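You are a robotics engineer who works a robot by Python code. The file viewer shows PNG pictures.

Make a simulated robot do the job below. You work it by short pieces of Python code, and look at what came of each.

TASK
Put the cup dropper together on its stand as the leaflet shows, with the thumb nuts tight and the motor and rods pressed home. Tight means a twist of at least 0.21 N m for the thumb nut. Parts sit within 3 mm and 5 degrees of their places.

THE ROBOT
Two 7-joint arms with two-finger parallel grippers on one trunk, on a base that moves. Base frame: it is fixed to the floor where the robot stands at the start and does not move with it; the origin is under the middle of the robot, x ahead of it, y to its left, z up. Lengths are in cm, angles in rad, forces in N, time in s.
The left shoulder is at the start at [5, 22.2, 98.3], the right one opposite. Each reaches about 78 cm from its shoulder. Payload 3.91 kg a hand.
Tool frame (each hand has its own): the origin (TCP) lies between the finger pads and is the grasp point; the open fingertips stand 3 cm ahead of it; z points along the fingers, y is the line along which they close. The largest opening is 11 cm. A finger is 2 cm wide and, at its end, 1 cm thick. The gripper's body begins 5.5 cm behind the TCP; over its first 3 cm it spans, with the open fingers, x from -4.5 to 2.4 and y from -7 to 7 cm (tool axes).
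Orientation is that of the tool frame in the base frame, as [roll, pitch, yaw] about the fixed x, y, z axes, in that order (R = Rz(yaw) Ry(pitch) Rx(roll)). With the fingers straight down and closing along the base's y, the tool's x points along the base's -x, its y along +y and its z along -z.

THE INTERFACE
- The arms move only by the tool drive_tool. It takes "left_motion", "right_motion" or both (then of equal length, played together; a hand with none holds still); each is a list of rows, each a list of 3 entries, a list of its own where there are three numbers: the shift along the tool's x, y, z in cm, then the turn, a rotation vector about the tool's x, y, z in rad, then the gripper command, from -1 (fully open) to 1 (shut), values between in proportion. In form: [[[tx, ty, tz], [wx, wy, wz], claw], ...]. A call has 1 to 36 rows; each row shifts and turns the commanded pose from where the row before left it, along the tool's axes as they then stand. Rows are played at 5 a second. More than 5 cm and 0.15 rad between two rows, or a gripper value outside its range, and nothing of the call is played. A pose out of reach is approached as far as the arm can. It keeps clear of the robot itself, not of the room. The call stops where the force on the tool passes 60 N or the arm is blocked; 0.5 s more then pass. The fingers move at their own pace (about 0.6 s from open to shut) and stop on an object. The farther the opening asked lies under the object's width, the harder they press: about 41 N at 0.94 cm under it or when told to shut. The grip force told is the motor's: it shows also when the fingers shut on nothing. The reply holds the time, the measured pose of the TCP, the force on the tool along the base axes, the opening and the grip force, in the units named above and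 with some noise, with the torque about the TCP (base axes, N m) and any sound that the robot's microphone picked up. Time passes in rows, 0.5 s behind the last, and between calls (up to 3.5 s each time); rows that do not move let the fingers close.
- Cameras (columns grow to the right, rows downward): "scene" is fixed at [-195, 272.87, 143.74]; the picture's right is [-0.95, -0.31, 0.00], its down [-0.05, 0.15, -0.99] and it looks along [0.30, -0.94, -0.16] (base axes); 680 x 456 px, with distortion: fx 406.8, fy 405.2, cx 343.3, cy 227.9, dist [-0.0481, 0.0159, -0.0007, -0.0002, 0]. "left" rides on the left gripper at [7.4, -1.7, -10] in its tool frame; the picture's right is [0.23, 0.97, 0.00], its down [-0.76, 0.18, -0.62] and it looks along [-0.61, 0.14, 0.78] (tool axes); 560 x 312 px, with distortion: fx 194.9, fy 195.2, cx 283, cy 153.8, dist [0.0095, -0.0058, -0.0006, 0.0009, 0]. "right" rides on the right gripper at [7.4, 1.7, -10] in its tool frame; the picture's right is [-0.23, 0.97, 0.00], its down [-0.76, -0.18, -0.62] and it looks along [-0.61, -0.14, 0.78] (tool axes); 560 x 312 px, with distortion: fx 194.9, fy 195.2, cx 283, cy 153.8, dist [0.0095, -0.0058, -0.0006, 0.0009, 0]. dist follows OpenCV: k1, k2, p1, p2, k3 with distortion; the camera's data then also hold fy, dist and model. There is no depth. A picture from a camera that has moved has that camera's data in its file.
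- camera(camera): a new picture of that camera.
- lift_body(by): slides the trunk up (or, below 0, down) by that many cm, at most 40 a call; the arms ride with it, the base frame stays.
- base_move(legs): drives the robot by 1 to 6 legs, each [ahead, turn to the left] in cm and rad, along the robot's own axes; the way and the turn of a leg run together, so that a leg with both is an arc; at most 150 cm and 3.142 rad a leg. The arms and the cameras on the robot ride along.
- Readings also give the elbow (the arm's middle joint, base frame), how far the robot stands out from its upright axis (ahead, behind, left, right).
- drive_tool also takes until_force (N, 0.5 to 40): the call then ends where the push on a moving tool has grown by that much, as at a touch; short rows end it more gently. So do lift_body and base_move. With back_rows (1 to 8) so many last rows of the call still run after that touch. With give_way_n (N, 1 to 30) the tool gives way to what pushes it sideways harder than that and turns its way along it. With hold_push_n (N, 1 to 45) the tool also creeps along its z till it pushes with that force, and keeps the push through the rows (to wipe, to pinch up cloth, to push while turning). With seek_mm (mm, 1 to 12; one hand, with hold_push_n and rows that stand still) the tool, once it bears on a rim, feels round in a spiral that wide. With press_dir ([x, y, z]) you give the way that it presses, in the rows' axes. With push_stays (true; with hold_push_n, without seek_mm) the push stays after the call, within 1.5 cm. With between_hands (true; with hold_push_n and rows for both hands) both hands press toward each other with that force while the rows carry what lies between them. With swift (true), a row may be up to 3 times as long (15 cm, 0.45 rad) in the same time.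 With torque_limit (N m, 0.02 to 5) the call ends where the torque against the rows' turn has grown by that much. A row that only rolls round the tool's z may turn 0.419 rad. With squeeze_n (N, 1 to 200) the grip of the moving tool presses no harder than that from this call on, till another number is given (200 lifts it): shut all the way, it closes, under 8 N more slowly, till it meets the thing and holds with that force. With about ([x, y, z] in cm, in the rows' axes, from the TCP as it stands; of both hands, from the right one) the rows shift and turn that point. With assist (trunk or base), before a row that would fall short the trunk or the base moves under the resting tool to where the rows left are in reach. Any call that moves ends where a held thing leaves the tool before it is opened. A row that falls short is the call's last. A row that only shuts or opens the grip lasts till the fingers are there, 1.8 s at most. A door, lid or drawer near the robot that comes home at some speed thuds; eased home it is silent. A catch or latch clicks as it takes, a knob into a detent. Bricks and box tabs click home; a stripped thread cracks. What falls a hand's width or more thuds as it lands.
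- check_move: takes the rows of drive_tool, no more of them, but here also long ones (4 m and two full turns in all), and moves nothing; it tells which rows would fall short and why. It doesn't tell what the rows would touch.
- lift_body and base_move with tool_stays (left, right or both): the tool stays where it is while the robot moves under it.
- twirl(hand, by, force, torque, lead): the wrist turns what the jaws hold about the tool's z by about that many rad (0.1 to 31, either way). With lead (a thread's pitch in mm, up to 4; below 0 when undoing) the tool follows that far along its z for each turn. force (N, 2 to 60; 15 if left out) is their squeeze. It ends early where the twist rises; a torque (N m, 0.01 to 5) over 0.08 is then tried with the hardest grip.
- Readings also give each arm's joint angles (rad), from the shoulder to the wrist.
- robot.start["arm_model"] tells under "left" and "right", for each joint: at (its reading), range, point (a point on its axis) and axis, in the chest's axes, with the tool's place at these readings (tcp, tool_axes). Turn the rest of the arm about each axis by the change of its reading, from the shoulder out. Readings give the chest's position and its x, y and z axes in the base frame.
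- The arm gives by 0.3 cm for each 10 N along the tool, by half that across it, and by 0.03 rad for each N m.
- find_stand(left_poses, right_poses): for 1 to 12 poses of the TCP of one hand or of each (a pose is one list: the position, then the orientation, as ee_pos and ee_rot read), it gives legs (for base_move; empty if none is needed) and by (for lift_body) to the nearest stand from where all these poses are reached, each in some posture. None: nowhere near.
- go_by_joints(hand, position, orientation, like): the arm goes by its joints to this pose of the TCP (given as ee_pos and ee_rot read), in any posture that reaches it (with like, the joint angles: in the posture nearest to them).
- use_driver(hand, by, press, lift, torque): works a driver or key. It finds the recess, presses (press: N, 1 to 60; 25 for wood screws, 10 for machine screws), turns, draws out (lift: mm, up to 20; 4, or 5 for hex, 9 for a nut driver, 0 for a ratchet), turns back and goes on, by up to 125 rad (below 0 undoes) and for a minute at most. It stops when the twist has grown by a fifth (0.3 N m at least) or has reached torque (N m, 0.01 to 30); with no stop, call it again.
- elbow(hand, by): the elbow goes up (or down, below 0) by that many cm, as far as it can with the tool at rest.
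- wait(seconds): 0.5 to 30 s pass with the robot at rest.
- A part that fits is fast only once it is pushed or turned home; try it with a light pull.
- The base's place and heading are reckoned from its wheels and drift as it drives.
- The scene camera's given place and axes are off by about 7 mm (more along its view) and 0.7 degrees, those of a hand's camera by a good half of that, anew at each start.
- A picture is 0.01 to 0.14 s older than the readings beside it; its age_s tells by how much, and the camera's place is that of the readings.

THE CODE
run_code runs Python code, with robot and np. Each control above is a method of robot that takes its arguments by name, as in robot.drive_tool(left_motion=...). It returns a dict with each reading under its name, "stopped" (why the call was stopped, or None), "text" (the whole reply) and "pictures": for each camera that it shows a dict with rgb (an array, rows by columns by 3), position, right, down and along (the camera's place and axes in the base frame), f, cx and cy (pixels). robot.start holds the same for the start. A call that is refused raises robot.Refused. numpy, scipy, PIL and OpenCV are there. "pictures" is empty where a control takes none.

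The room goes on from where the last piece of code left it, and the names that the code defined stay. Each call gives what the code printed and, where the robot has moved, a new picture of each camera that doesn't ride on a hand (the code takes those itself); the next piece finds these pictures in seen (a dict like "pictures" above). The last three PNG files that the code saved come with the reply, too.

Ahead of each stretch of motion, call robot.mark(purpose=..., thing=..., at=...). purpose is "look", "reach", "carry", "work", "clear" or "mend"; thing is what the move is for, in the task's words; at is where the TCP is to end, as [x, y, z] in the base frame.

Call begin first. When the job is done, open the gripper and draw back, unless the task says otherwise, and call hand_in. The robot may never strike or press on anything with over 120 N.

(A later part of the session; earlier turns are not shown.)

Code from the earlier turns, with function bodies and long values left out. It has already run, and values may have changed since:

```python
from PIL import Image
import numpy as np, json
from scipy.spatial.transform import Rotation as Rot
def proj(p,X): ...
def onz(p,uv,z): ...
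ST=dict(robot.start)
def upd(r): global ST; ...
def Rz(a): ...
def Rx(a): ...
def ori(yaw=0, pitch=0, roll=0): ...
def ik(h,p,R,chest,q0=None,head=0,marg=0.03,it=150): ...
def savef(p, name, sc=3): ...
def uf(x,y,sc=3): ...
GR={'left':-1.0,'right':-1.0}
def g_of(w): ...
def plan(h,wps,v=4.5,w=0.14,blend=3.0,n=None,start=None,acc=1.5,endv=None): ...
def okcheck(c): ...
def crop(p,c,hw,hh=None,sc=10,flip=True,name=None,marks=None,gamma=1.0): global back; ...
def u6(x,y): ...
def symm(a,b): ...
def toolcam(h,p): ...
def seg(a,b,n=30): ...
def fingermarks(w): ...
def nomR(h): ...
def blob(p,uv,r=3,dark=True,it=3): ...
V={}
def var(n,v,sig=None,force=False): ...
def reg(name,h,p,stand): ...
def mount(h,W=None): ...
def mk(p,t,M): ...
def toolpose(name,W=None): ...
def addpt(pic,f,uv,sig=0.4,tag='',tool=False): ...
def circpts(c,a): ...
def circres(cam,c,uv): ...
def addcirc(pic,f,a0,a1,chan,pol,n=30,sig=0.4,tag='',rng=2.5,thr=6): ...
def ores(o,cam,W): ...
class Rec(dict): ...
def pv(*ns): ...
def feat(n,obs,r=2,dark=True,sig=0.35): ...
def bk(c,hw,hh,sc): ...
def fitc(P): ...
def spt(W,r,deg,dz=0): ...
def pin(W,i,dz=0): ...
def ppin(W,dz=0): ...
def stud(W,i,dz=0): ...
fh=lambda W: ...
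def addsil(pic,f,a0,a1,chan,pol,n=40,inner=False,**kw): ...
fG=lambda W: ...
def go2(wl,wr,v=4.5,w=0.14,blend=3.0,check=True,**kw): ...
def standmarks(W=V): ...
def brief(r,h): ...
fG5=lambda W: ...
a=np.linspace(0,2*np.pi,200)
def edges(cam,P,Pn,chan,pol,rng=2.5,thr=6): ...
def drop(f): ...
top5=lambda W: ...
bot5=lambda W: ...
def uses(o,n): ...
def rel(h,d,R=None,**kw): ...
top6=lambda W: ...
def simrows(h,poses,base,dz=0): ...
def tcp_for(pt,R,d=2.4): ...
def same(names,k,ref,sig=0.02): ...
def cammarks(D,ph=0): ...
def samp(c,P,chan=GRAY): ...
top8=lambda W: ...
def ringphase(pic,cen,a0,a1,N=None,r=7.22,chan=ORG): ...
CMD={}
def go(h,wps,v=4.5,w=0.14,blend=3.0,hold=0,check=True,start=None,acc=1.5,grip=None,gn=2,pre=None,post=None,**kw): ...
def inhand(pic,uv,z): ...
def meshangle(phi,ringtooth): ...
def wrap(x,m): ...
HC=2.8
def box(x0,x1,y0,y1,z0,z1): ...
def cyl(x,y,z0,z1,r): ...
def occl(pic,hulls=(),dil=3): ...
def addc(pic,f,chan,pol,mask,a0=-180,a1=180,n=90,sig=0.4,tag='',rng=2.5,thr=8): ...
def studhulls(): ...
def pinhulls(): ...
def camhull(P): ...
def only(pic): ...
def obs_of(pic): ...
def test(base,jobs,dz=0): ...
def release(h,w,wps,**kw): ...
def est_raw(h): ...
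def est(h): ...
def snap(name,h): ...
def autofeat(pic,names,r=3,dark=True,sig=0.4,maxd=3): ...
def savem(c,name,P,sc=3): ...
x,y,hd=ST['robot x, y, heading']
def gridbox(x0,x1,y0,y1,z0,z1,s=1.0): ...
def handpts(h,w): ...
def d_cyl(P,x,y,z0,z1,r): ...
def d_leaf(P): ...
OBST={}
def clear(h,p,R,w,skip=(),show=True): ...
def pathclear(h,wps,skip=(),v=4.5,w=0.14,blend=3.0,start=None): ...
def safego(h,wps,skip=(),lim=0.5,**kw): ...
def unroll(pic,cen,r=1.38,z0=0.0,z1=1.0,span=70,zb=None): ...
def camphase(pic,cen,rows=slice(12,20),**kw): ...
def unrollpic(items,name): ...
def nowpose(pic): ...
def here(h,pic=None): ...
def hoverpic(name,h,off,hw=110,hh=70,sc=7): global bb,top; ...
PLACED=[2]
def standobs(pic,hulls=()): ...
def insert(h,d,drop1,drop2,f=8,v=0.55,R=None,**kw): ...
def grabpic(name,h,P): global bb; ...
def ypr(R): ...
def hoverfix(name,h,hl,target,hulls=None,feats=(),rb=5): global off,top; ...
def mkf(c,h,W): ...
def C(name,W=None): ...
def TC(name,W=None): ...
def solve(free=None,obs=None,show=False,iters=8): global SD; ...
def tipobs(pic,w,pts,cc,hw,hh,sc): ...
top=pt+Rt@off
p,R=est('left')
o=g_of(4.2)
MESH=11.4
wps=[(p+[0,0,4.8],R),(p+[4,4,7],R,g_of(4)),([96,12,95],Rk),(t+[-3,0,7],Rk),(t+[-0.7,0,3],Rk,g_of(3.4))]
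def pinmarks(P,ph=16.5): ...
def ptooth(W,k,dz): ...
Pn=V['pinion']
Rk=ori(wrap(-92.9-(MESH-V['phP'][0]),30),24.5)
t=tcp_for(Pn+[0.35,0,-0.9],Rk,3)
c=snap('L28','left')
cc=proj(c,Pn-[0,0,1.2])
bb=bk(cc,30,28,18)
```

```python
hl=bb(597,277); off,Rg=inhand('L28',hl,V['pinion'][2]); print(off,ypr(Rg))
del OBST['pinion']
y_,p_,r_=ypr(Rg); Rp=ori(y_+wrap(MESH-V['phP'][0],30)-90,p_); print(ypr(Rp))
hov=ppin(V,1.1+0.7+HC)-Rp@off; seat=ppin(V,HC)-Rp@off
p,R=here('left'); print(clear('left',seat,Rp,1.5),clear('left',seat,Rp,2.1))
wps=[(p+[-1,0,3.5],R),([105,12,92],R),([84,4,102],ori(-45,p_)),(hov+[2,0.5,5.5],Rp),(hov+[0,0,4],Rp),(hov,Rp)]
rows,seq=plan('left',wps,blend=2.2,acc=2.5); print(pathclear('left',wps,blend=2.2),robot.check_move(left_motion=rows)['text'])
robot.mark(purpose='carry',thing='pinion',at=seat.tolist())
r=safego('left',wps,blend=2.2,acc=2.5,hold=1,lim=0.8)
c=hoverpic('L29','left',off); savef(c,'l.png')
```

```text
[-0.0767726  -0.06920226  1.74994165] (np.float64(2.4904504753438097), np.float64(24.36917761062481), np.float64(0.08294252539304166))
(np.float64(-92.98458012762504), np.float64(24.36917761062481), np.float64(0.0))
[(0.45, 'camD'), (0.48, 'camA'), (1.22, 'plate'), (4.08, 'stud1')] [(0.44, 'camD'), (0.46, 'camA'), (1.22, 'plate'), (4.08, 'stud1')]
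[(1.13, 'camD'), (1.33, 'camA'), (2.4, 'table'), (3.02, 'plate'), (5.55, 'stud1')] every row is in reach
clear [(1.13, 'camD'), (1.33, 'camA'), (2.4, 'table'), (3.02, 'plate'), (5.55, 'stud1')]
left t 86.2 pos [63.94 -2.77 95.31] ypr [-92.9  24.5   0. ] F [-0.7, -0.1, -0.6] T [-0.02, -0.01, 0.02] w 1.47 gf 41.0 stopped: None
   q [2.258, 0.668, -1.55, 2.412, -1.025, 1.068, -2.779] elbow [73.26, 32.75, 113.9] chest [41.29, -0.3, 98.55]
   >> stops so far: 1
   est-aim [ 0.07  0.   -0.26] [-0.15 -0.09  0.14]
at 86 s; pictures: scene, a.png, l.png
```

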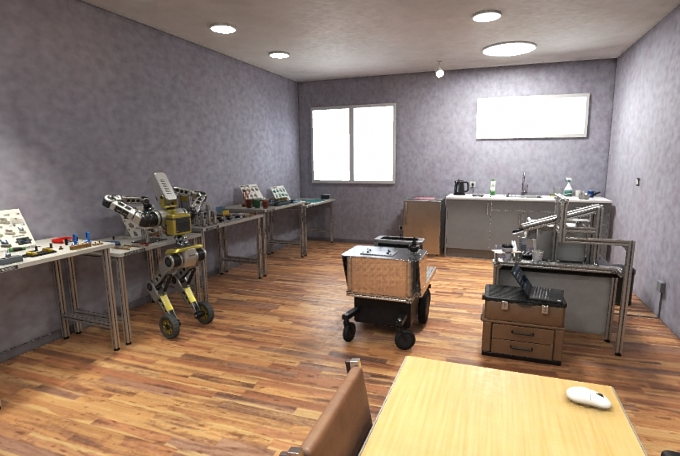

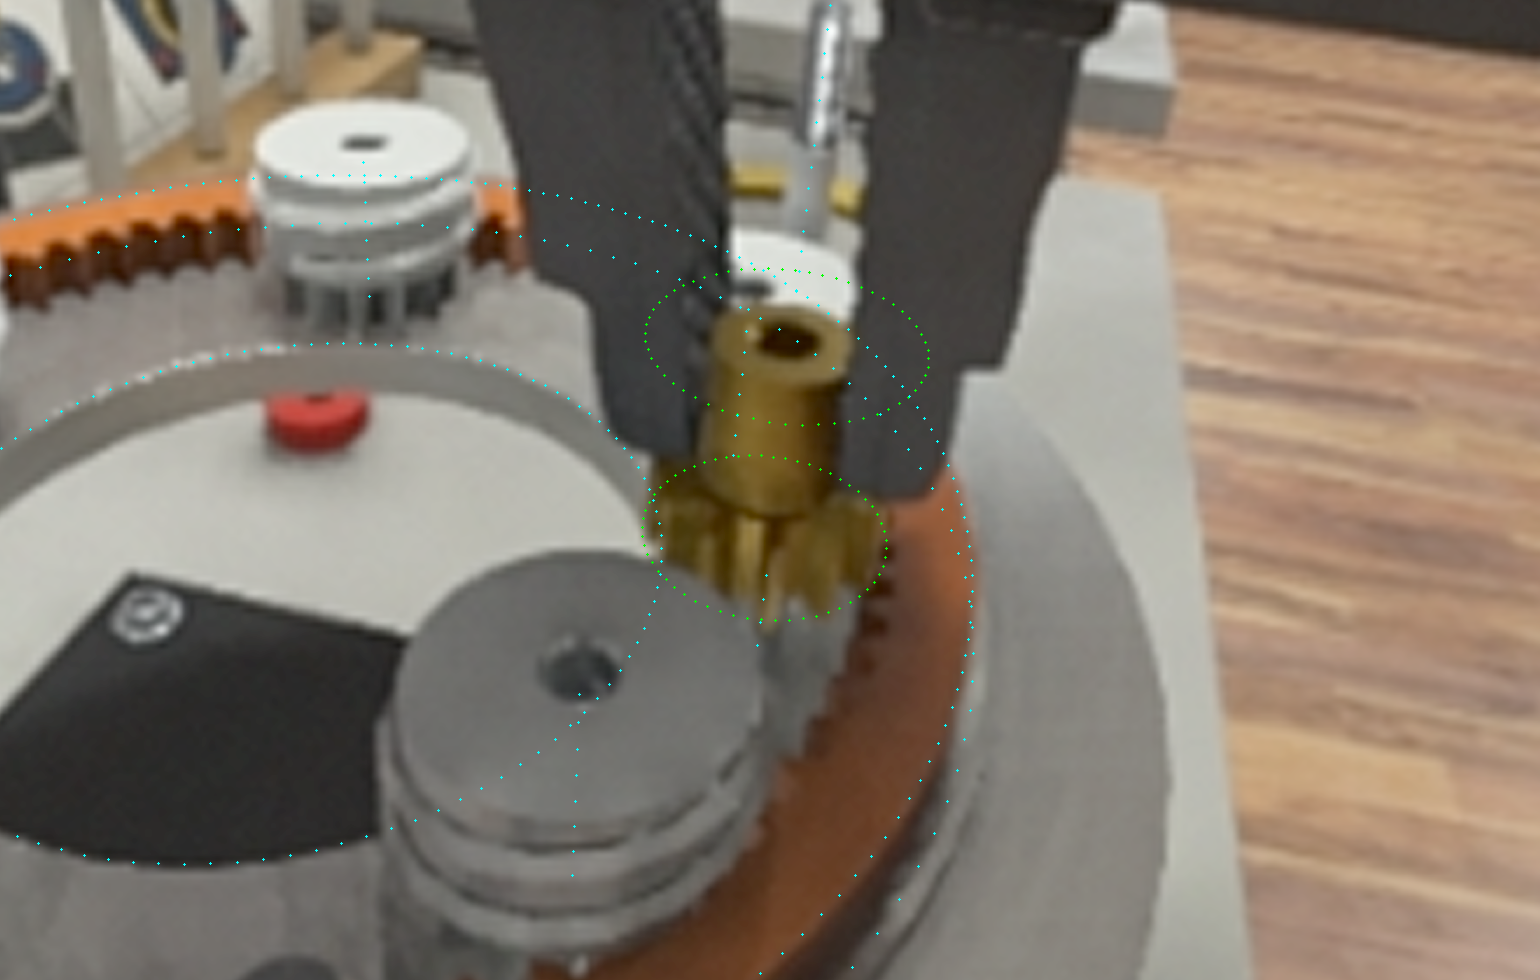

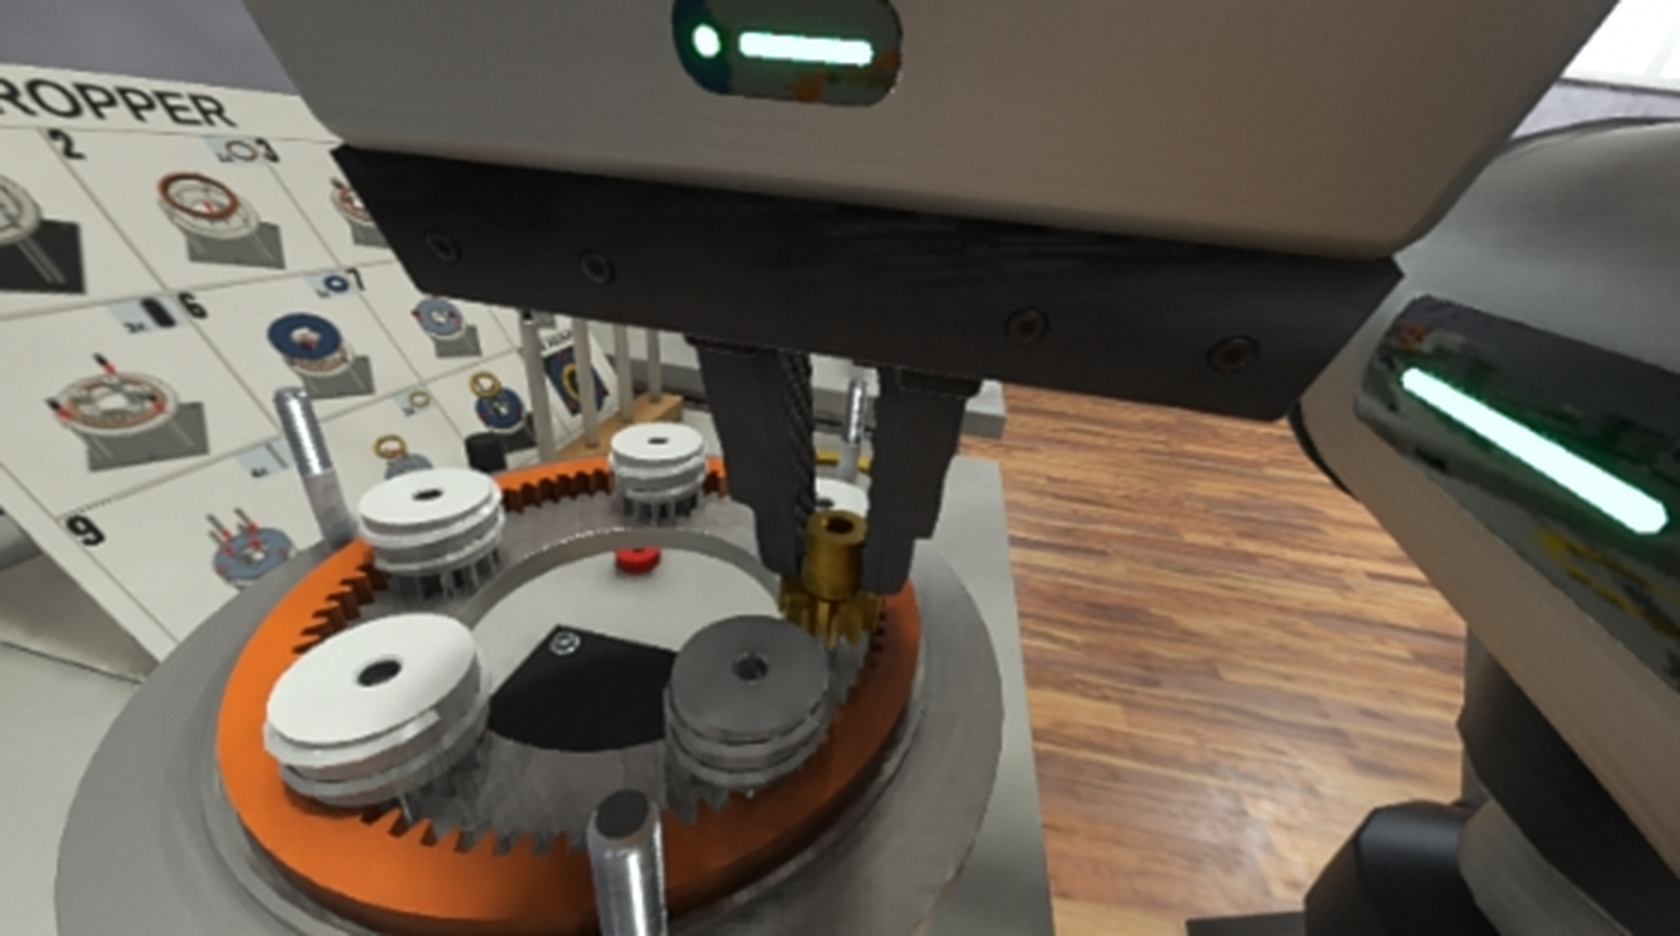

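```python
def camholes(pic,ids,r=5,maxd=3):
    c=C(pic); m=occl(pic,dil=5)
    for i in ids:
        P=pin(V,i,V['hcam'][0]); uv=proj(c,P)
        if not(8<uv[0]<551 and 8<uv[1]<303) or m[int(uv[1]),int(uv[0])]: continue
        rr=int(np.ceil(max(np.linalg.norm(proj(c,P+[.35,0,0])-uv),np.linalg.norm(proj(c,P+[0,.35,0])-uv))))+1
        q=blob(c,uv,rr,True,it=5)
        if np.linalg.norm(q-uv)<maxd: addpt(pic,lambda W,i=i:pin(W,i,W['hcam'][0]),q,0.7,'camhole%d'%i); print('  cam',i,np.round(q-uv,1),end='')
    print()
camholes('L29',[0,1,2,4]); addpt('L29',lambda W:stud(W,1,W['hstud'][0]),uf(622,814),0.7,'studtop1'); addpt('L29',lambda W:stud(W,0,W['hstud'][0]),uf(288,394),0.7,'studtop0')
d=hoverfix('L29','left',hl,ppin(V),rb=6)
pv('S','rpp','hcam','pic_L29','rstud','hstud')
ims=[]
for n in('L6','L11','L16','L17'):
    c=C(n); P=seg(ppin(V),ppin(V,V['hpp'][0]),3); ims.append(crop(c,proj(c,ppin(V,.5)),14,14,sc=14,marks=[proj(c,P)],gamma=0.8))
Image.fromarray(np.hstack(ims)).save('b.png')
c=C('L29'); crop(c,proj(c,top-[0,0,2]),60,50,sc=11,name='a.png',marks=[proj(c,pinmarks(top,MESH)),(proj(c,standmarks()),(0,255,255))],gamma=0.7);
print(ringphase('L29',V['G8'],95,125,72),ringphase('L29',V['G8'],-55,-25,72))
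```

```text
cam 0 [ 0.3 -0.6]  cam 1 [-0.2 -0.7]  cam 2 [-0.2 -1.2]  cam 4 [-0.3 -0.2]
edges 18 33 20

hole [279.7 136.4] [279.7 136.2] top [63.95 -3.51 93.75] off [-0.04 -0.06  1.73] need [-0.11 -0.02] pose-cmd [ 0.09 -0.01 -0.25] [-92.9  24.5   0.1]
S [ 6.980e+01 -3.820e+00  8.939e+01 -5.000e-02] +- [0.03 0.03 0.06 0.  ]
rpp [5.97] +- [0.02]
hcam [2.8] +- [0.02]
pic_L29 [ 0.02 -0.01  0.01 -0.   -0.   -0.  ] +- [0.03 0.04 0.03 0.   0.   0.  ]
rstud [9.7] +- [0.02]
hstud [5.28] +- [0.03]
[(72, np.float64(6.4), np.float64(2.26))] [(72, np.float64(8.5), np.float64(2.03))]
at 86 s; pictures: b.png, a.png
```

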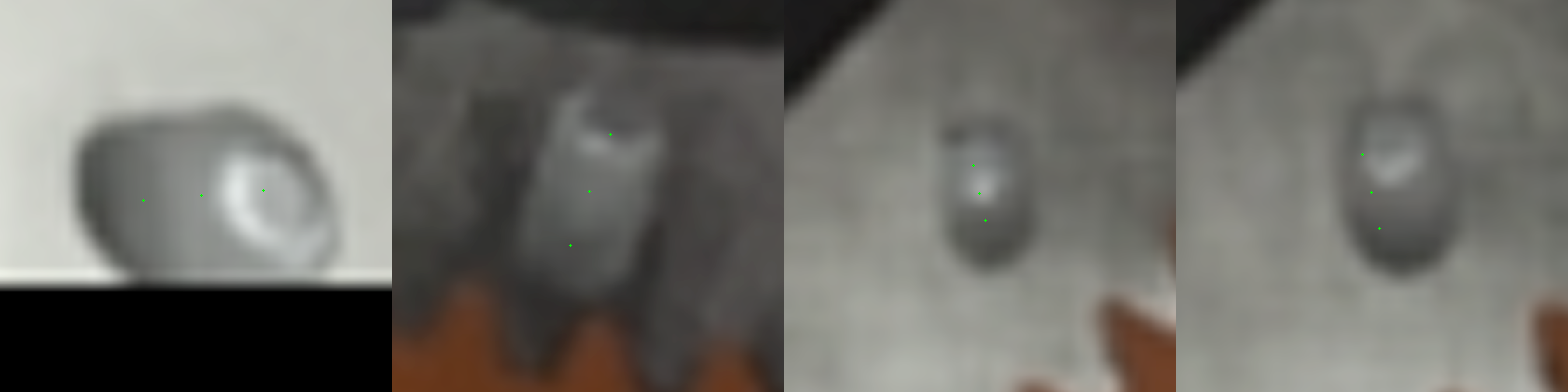

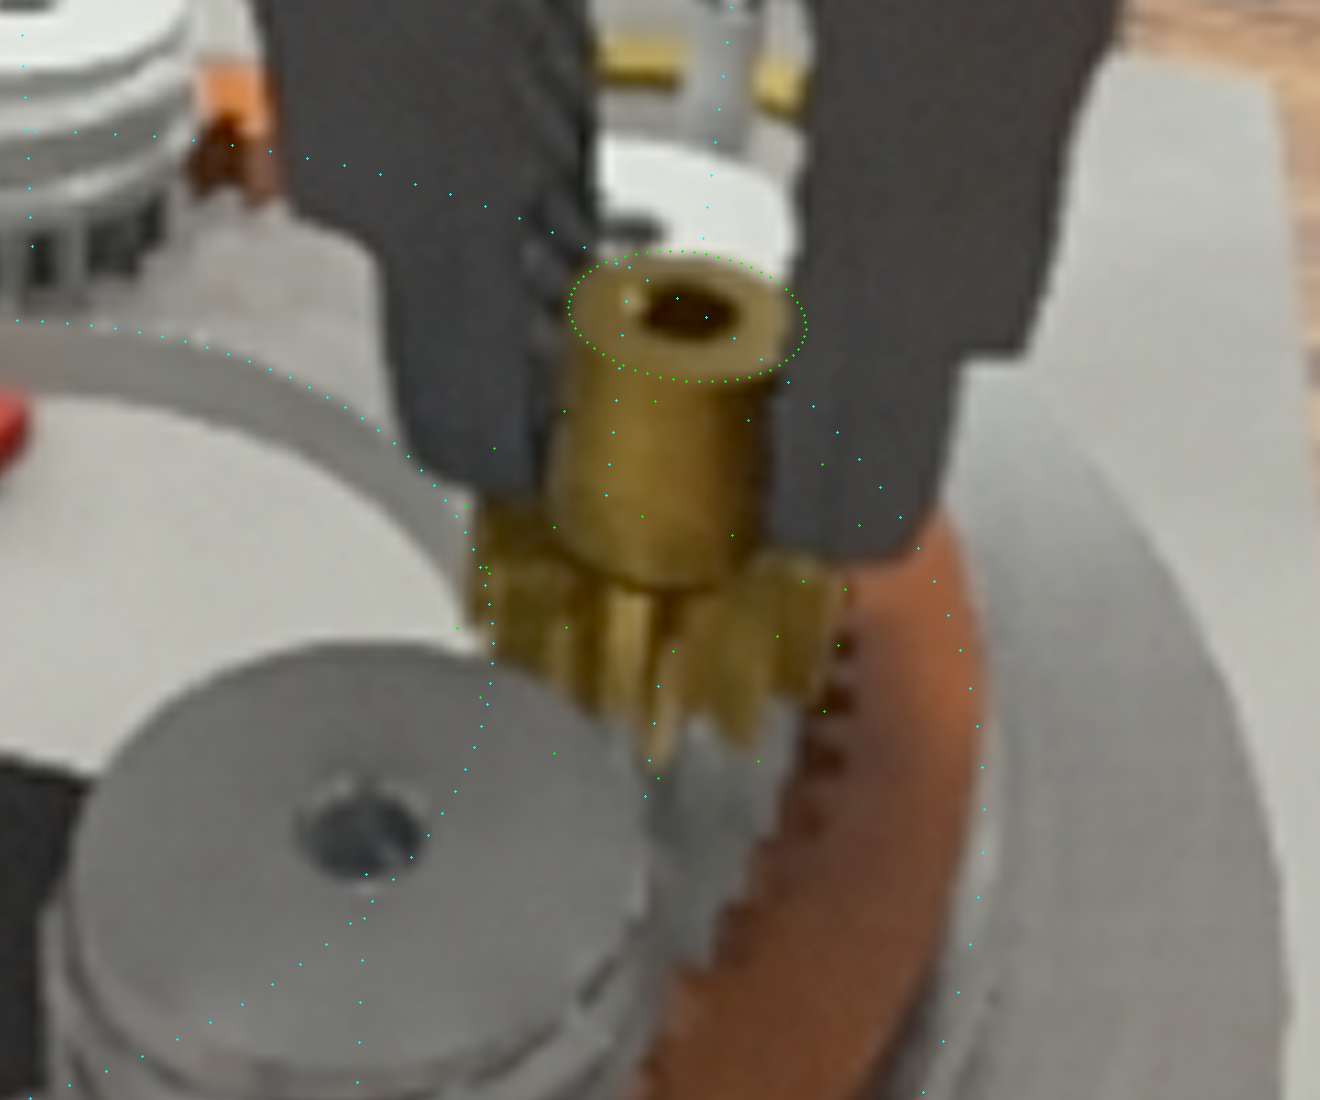

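```python
r=insert('left',[-0.12,-0.03],0.3,top[2]-V['S'][2]-2.8+0.3,v=0.35)
c=hoverpic('L30','left',off); print('pinion top above plate',top[2]-V['S'][2],top,ppin(V))
crop(c,proj(c,top-[0,0,1]),70,50,sc=10,name='a.png',gamma=0.7);
```

```text
left t 88.2 pos [63.77 -2.86 93.94] ypr [-93.   24.5   0.1] F [-0.2, 2.6, 0.9] T [0.05, 0.03, -0.01] w 1.47 gf 40.8 stopped: stopped in row 6 (left hand): the force on the tool changed by as much as was asked; the commanded pose now lies on the row's line, as far along as the tool got
   q [2.238, 0.661, -1.574, 2.443, -1.079, 1.04, -2.747] elbow [73.66, 32.52, 113.78] chest [41.29, -0.28, 98.54]
   >> stops so far: 1
   >> stopped in row 6 (left hand): the force on the tool changed by as much as was asked; the commanded pose now lies on the row's line, as far along as the tool got
   est-aim [-0.1   0.04  0.47] [ 0.08 -0.04 -0.03]
pinion top above plate 2.9659712478009084 [63.70268356 -3.48758453 92.35390231] [63.83861434 -3.52375488 89.38793106]
at 88 s; pictures: scene, a.png
```

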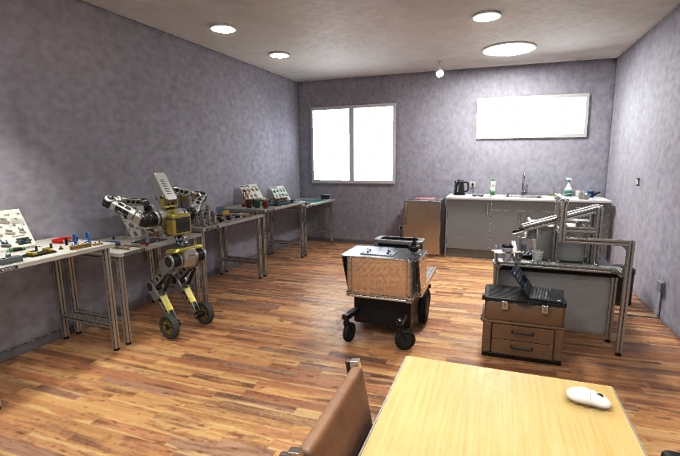

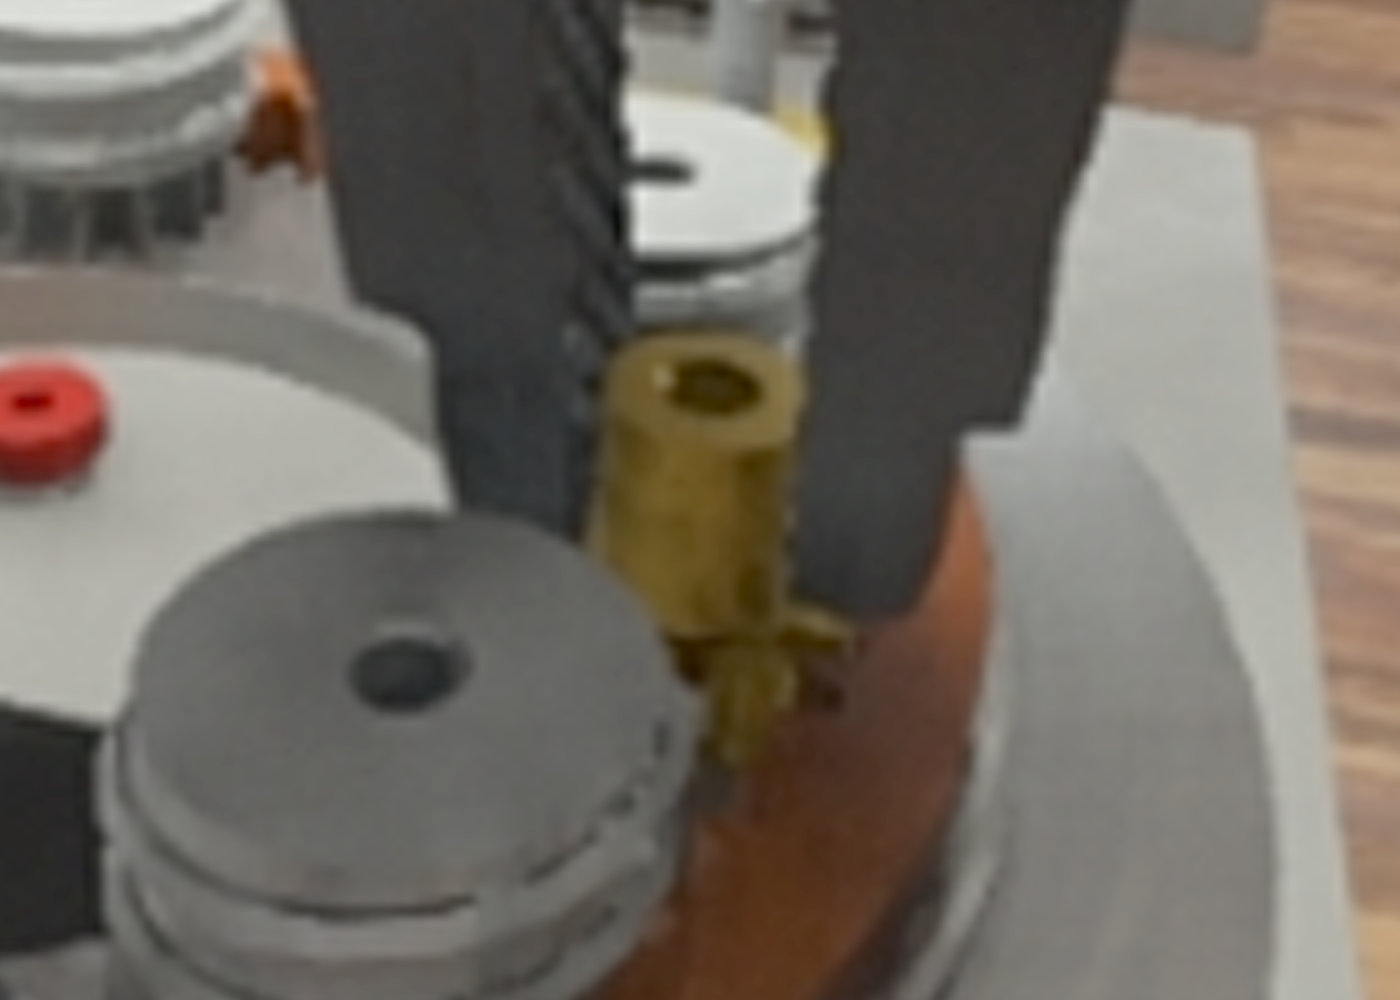

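```python
OBST['pinion']=(*ppin(V)[:2],89,92.3,0.75)
p,R=est('left'); o=g_of(2.1); GR['left']=o
S1p=V['sp1']; Rk=ori(-28,11); t=tcp_for([S1p[0],S1p[1],S1p[2]-1.4],Rk,3); print(S1p)
robot.mark(purpose='clear',thing='pinion',at=(p+[3,1,7]).tolist())
r=safego('left',[(p+[0,0,4.5],R),(p+[4,2,7],Rz(10)@R,g_of(3))],pre=[[[0,0,0],[0,0,0],o]]*2,blend=1.5,skip=('pinion',),start=(p,R),lim=0.25)
c=snap('L31','left'); savef(c,'l.png')
P=ppin(V,2.8); cc=proj(c,P); crop(c,cc,45,40,sc=12,name='a.png',marks=[proj(c,pinmarks(P,MESH))]+[(proj(c,circpts([*pin(V,i,2.8),1.55],a)),(0,255,255)) for i in(2,3)],gamma=0.7); bb=bk(cc,45,40,12)
```

```text
[108.03059645   0.62099726  78.77452024]
clear [(0.45, 'camD'), (0.48, 'camA'), (1.47, 'plate'), (4.28, 'stud1'), (5.09, 'camB')]
left t 90.4 pos [ 67.65  -0.81 100.88] ypr [-82.9  24.5  -0.1] F [-0.5, 0.2, -0.1] T [0.05, -0.01, 0.0] w 3.0 gf 0.1 stopped: None
   q [2.321, 0.763, -1.496, 2.269, -0.915, 1.251, -2.782] elbow [71.47, 35.16, 114.38] chest [41.29, -0.3, 98.55]
   >> stops so far: 1
   est-aim [-0.12 -0.08 -0.02] [-0.15  0.19 -0.05]
at 90 s; pictures: scene, l.png, a.png
```

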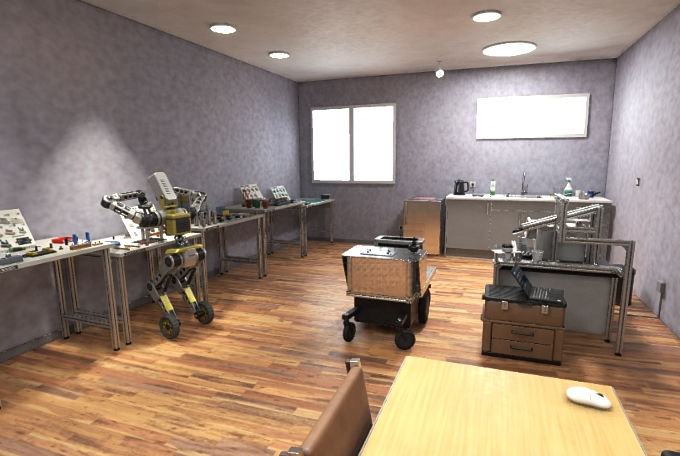

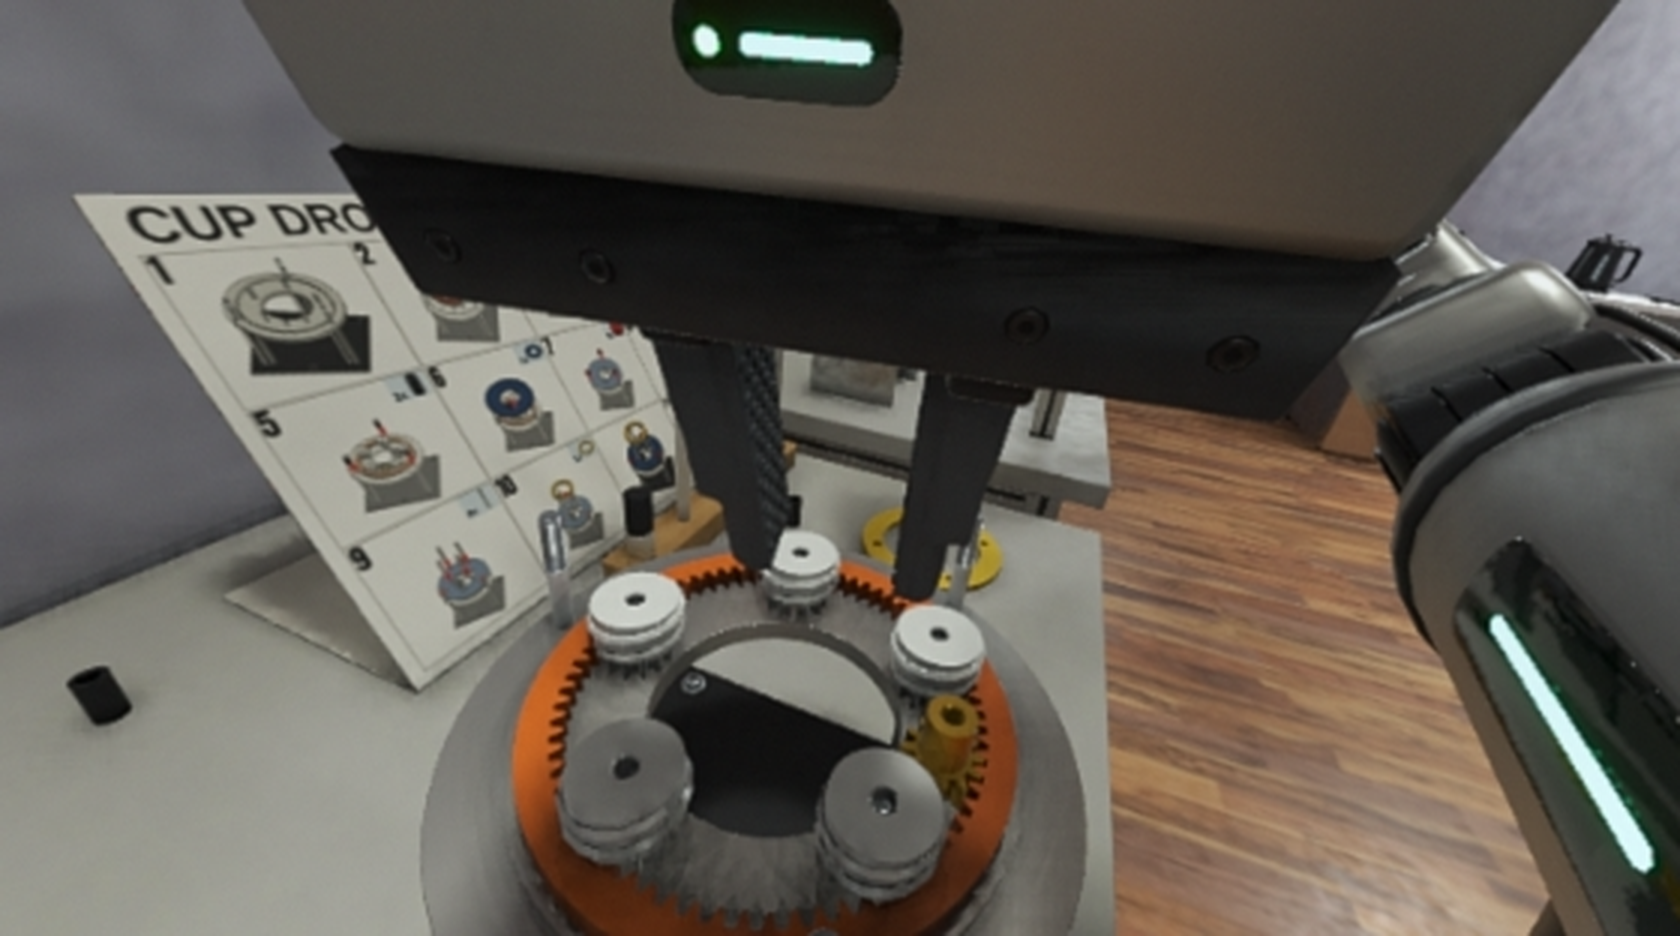

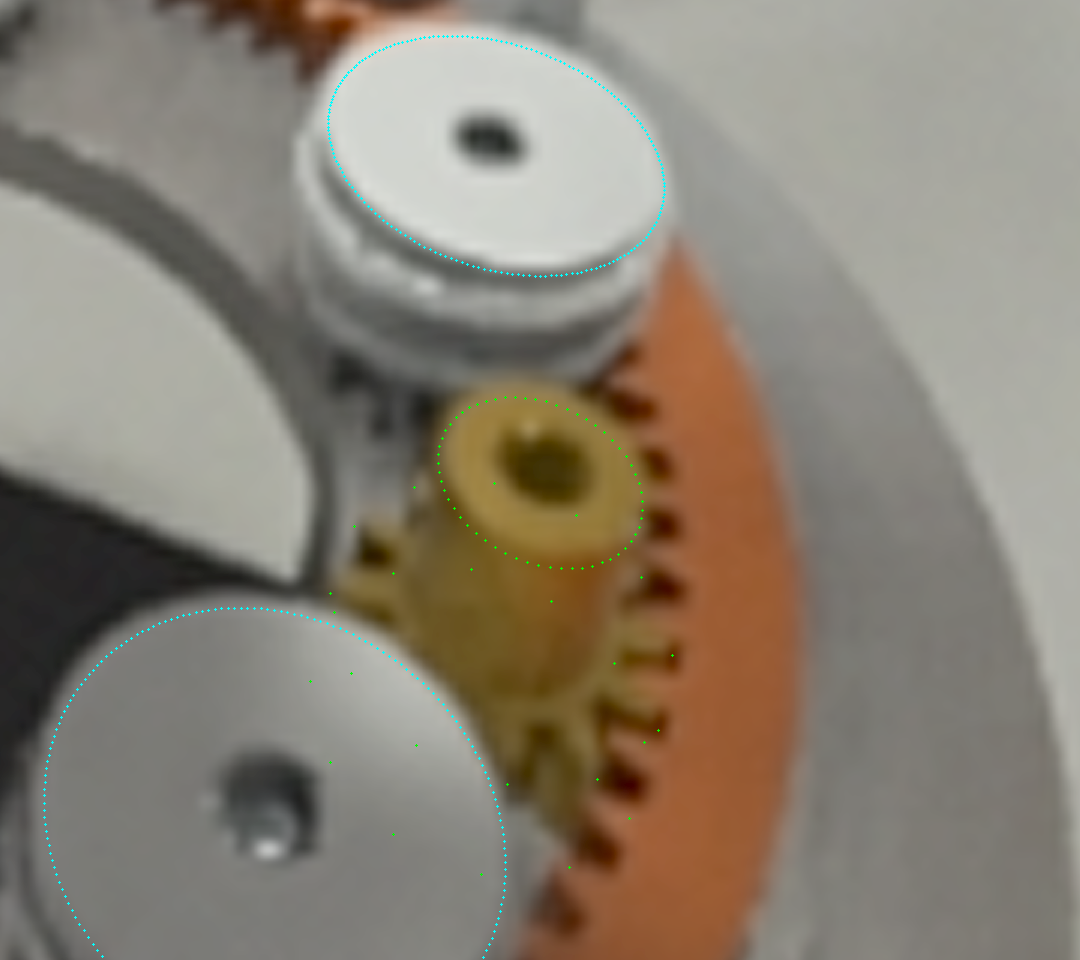

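```python
camholes('L31',[0,1,3,4]); standobs('L31',[camhull(ppin(V,2.8))]); feat('sp1',[('L31',uf(88,677))],r=0)
feat('motor',[('L14',uf(1600,347)),('R13',uf(583,447)),('L13',uf(1408,580)),('L12',uf(1598,543)),('R3',uf(773,389))],r=0)
feat('rodtop0',[('L10',uf(1431,321)),('L5',uf(1628,401))],r=0)
feat('rodbase0',[('L10',uf(1291,493)),('R3',uf(857,443)),('L13',uf(1445,625)),('L5',uf(1450,528))],r=0)
feat('rodbase1',[('L10',uf(1386,511)),('L13',uf(1543,630)),('L5',uf(1519,573))],r=0)
feat('rodbase2',[('L10',uf(1486,527)),('R13',uf(778,476)),('L13',uf(1636,634)),('L5',uf(1630,597))],r=0)
feat('rodbase3',[('L10',uf(1585,544)),('R13',uf(856,461)),('R3',uf(1090,442))],r=0)
solve(show=1.2); pv('sp1','sp2','sp3','motor','rodtop0','rodbase0','rodbase1','rodbase2','rodbase3','nutA','nutB','nutC','zt','zcam')
print('rack',onz(C('L14'),np.array([uf(1305,495),uf(1402,573)]),76.05))
```

```text
cam 0 [0.2 0.1]  cam 1 [-0.2  0.8]  cam 3 [0.4 0.7]  cam 4 [-0.2  0.3]
edges 25 33 12
   L1 tip 2 rms 1.21 [1.7 0.3]
   L5 rodbase0 2 rms 10.82 [13.3 -7.5]
   L10 rodbase2 2 rms 6.53 [4.9 7.9]
   L13 rodbase2 2 rms 13.37 [-14.3 -12.4]
   R13 rodbase3 2 rms 10.89 [-15.4   0.2]
   R3 rodbase3 2 rms 6.66 [ 9.1 -2.3]
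sp1 [108.03   0.62  78.79] +- [0.08 0.06 0.09]
sp2 [ 88.78 -14.9   78.79] +- [0.07 0.09 0.11]
sp3 [ 81.28 -35.54  78.66] +- [0.14 0.14 0.21]
motor [ 88.88 -22.14  84.08] +- [0.07 0.09 0.09]
rodtop0 [ 88.38 -27.76  91.82] +- [0.48 0.48 0.28]
rodbase0 [ 88.66 -28.05  78.87] +- [0.15 0.15 0.18]
rodbase1 [ 88.39 -33.89  78.83] +- [0.2  0.3  0.26]
rodbase2 [ 84.14 -33.15  83.66] +- [0.13 0.15 0.16]
rodbase3 [ 85.15 -41.68  81.17] +- [0.35 0.54 0.41]
nutA [57.92 13.43 77.46] +- [0.07 0.09 0.16]
nutB [65.38 11.27 77.51] +- [0.04 0.04 0.09]
nutC [ 78.89 -22.12  77.53] +- [0.14 0.07 0.26]
zt [76.08] +- [0.1]
zcam [78.79] +- [0.08]
rack [[ 91.02701436 -20.13902766  76.05      ]
 [ 87.19152721 -19.76945145  76.05      ]]
at 90 s; pictures: none, as the robot has not moved
```

```python
drop(lambda o:o['tag'] in('rodbase2','rodbase3') or (o['tag']=='rodbase0' and o['pic']=='L5')); solve(); ZT=76.03
OBST['motor']=(*V['motor'][:2],75,84.2,1.2)
for k in range(4): OBST['rod%d'%k]=(88.6-0.3*k,-28.05-6*k,75,92,0.55)
OBST['rack']=(89,-22,75,79,2.8); OBST['nutC']=(78.9,-22.1,75,77.6,1.6); OBST['nutA']=(57.9,13.4,75,77.6,1.6); OBST['nutB']=(65.4,11.3,75,77.6,1.6)
OBST['sp1']=(*V['sp1'][:2],75,78.8,.7); OBST['sp2']=(*V['sp2'][:2],75,78.8,.7)
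def go2(wl,wr,v=4.5,w=0.14,blend=3.0,acc=1.5,check=True,prel=None,prer=None,gl=None,gr=None,hold=0,sl=None,sr=None,skipl=(),skipr=(),lim=0.5,dry=False,**kw):
    sl=sl or here('left'); sr=sr or here('right')
    for h,wp,sk,s_ in(('left',wl,skipl,sl),('right',wr,skipr,sr)):
        pc=pathclear(h,wp,sk,v,w,blend,s_); print(h,'clear',pc)
        if pc[0][0]<lim and not dry: raise RuntimeError('too close')
    npre=max(len(prel or []),len(prer or []))
    n=max(len(plan('left',wl,v,w,blend,start=sl,acc=acc)[0])+len(prel or []),len(plan('right',wr,v,w,blend,start=sr,acc=acc)[0])+len(prer or []))
    rl,ql=plan('left',wl,v,w,blend,n=n-len(prel or []),start=sl,acc=acc); rr,qr=plan('right',wr,v,w,blend,n=n-len(prer or []),start=sr,acc=acc)
    rl=(prel or [])+rl; rr=(prer or [])+rr
    k=2 if (gl is not None or gr is not None) else hold
    rl+=[[[0,0,0],[0,0,0],gl if gl is not None else rl[-1][2]]]*k; rr+=[[[0,0,0],[0,0,0],gr if gr is not None else rr[-1][2]]]*k
    dmin=min(np.linalg.norm((a_[0]-8*a_[1][:,2])-(b_[0]-8*b_[1][:,2])) for a_,b_ in zip([ql[0]]*len(prel or [])+ql,[qr[0]]*len(prer or [])+qr)); print('hands apart',round(dmin,1),'rows',len(rl))
    c=robot.check_move(left_motion=rl,right_motion=rr)
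    if dry: print(c['text'][:400]); return
    if not okcheck(c): print('CHECK:',c['text']); raise RuntimeError('unreachable')
    r=upd(robot.drive_tool(left_motion=rl,right_motion=rr,**kw)); GR['left']=rl[-1][2]; GR['right']=rr[-1][2]
    for h,q in(('left',ql),('right',qr)):
        brief(r,h); e=est(h); CMD[h]=None if r['stopped'] else q[-1][:2]; print('   est-aim',np.round(e[0]-q[-1][0],2),np.round(np.degrees(Rot.from_matrix(e[1]@q[-1][1].T).as_rotvec()),2))
    return r
SPH=78.8
Rl=ori(-30,11); tl=tcp_for([*V['sp1'][:2],SPH-1.5],Rl,3)
Rr=ori(20,0); tr=tcp_for([*V['sp2'][:2],SPH-1.5],Rr,3)
wl=[([78,5,101],ori(-55,18)),([98,7,95],Rl),(tl+[-2,3,8],Rl),(tl+[0,0.3,3],Rl,g_of(3.4)),(tl,Rl,g_of(3.2))]
wr=[(tr+[-6,-5,20],Rr),(tr+[0,0,13],Rr),(tr+[0,0,3],Rr,g_of(3.4)),(tr,Rr,g_of(3.2))]
go2(wl,wr,blend=2.2,acc=2.5,gl=1.0,gr=1.0,dry=True)
```

```text
left clear [(0.87, 'sp1'), (1.1, 'leaf'), (1.41, 'table'), (5.56, 'camB'), (5.57, 'camA')]
right clear [(0.7, 'rack'), (0.9, 'sp2'), (1.6, 'motor'), (1.6, 'table'), (2.61, 'plate')]
hands apart 24.1 rows 18
every row is in reach
at 90 s; pictures: scene
```

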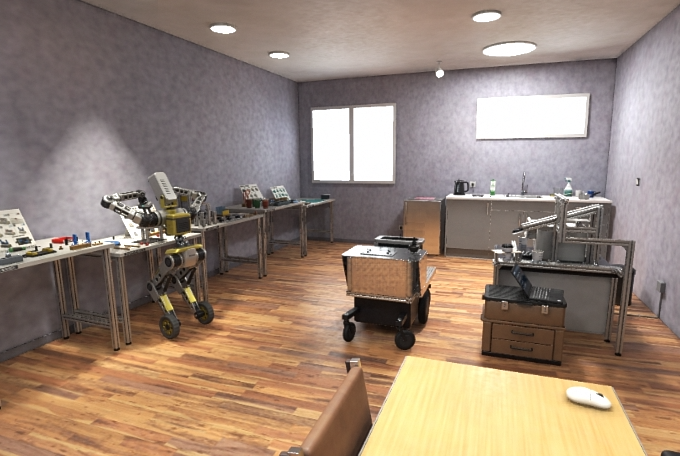

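```python
robot.mark(purpose='reach',thing='spacers',at=tl.tolist())
r=go2(wl,wr,blend=2.2,acc=2.8,gl=1.0,gr=1.0)
def spmarks(P,h=2.8,ro=0.7): aa=np.linspace(0,2*np.pi,50); return np.vstack([circpts([*P,ro],aa),circpts([*P,0.42],aa),circpts([P[0],P[1],P[2]-h,ro],aa)])
c=snap('L32','left'); P=V['sp1']; cc=proj(c,P-[0,0,1]); crop(c,cc,28,26,sc=18,name='a.png',marks=[proj(c,spmarks(P))],gamma=0.45); bbl=bk(cc,28,26,18)
c=snap('R32','right'); P=V['sp2']; cc=proj(c,P-[0,0,1]); crop(c,cc,28,26,sc=18,name='b.png',marks=[proj(c,spmarks(P))],gamma=0.45); bbr=bk(cc,28,26,18); savef(c,'r.png')
```

```text
left clear [(0.87, 'sp1'), (1.1, 'leaf'), (1.41, 'table'), (5.56, 'camB'), (5.57, 'camA')]
right clear [(0.7, 'rack'), (0.9, 'sp2'), (1.6, 'motor'), (1.6, 'table'), (2.61, 'plate')]
hands apart 24.1 rows 18
left t 94.7 pos [107.76   0.57  80.21] ypr [-30.   10.8   0. ] F [0.2, 1.4, 0.2] T [0.0, 0.01, -0.02] w 1.38 gf 41.1 stopped: None
   q [1.679, 0.225, -1.895, 0.688, -1.295, 1.278, -3.005] elbow [80.58, 18.57, 101.22] chest [41.1, -0.41, 98.61]
   >> stops so far: 1
   est-aim [ 0.19 -0.34 -0.09] [0.08 0.14 0.04]
right t 94.7 pos [ 88.67 -14.75  80.34] ypr [19.7  0.2 -0.1] F [0.3, 0.3, 0.1] T [-0.01, 0.01, 0.01] w 1.41 gf 40.6 stopped: None
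   q [1.806, 0.229, -1.904, 1.349, -1.285, 1.356, -2.66] elbow [67.85, -34.45, 104.9] chest [41.1, -0.41, 98.61]
   >> stops so far: 1
   est-aim [-0.11  0.07  0.09] [-0.11 -0.29 -0.26]
at 95 s; pictures: scene, a.png, b.png, r.png
```

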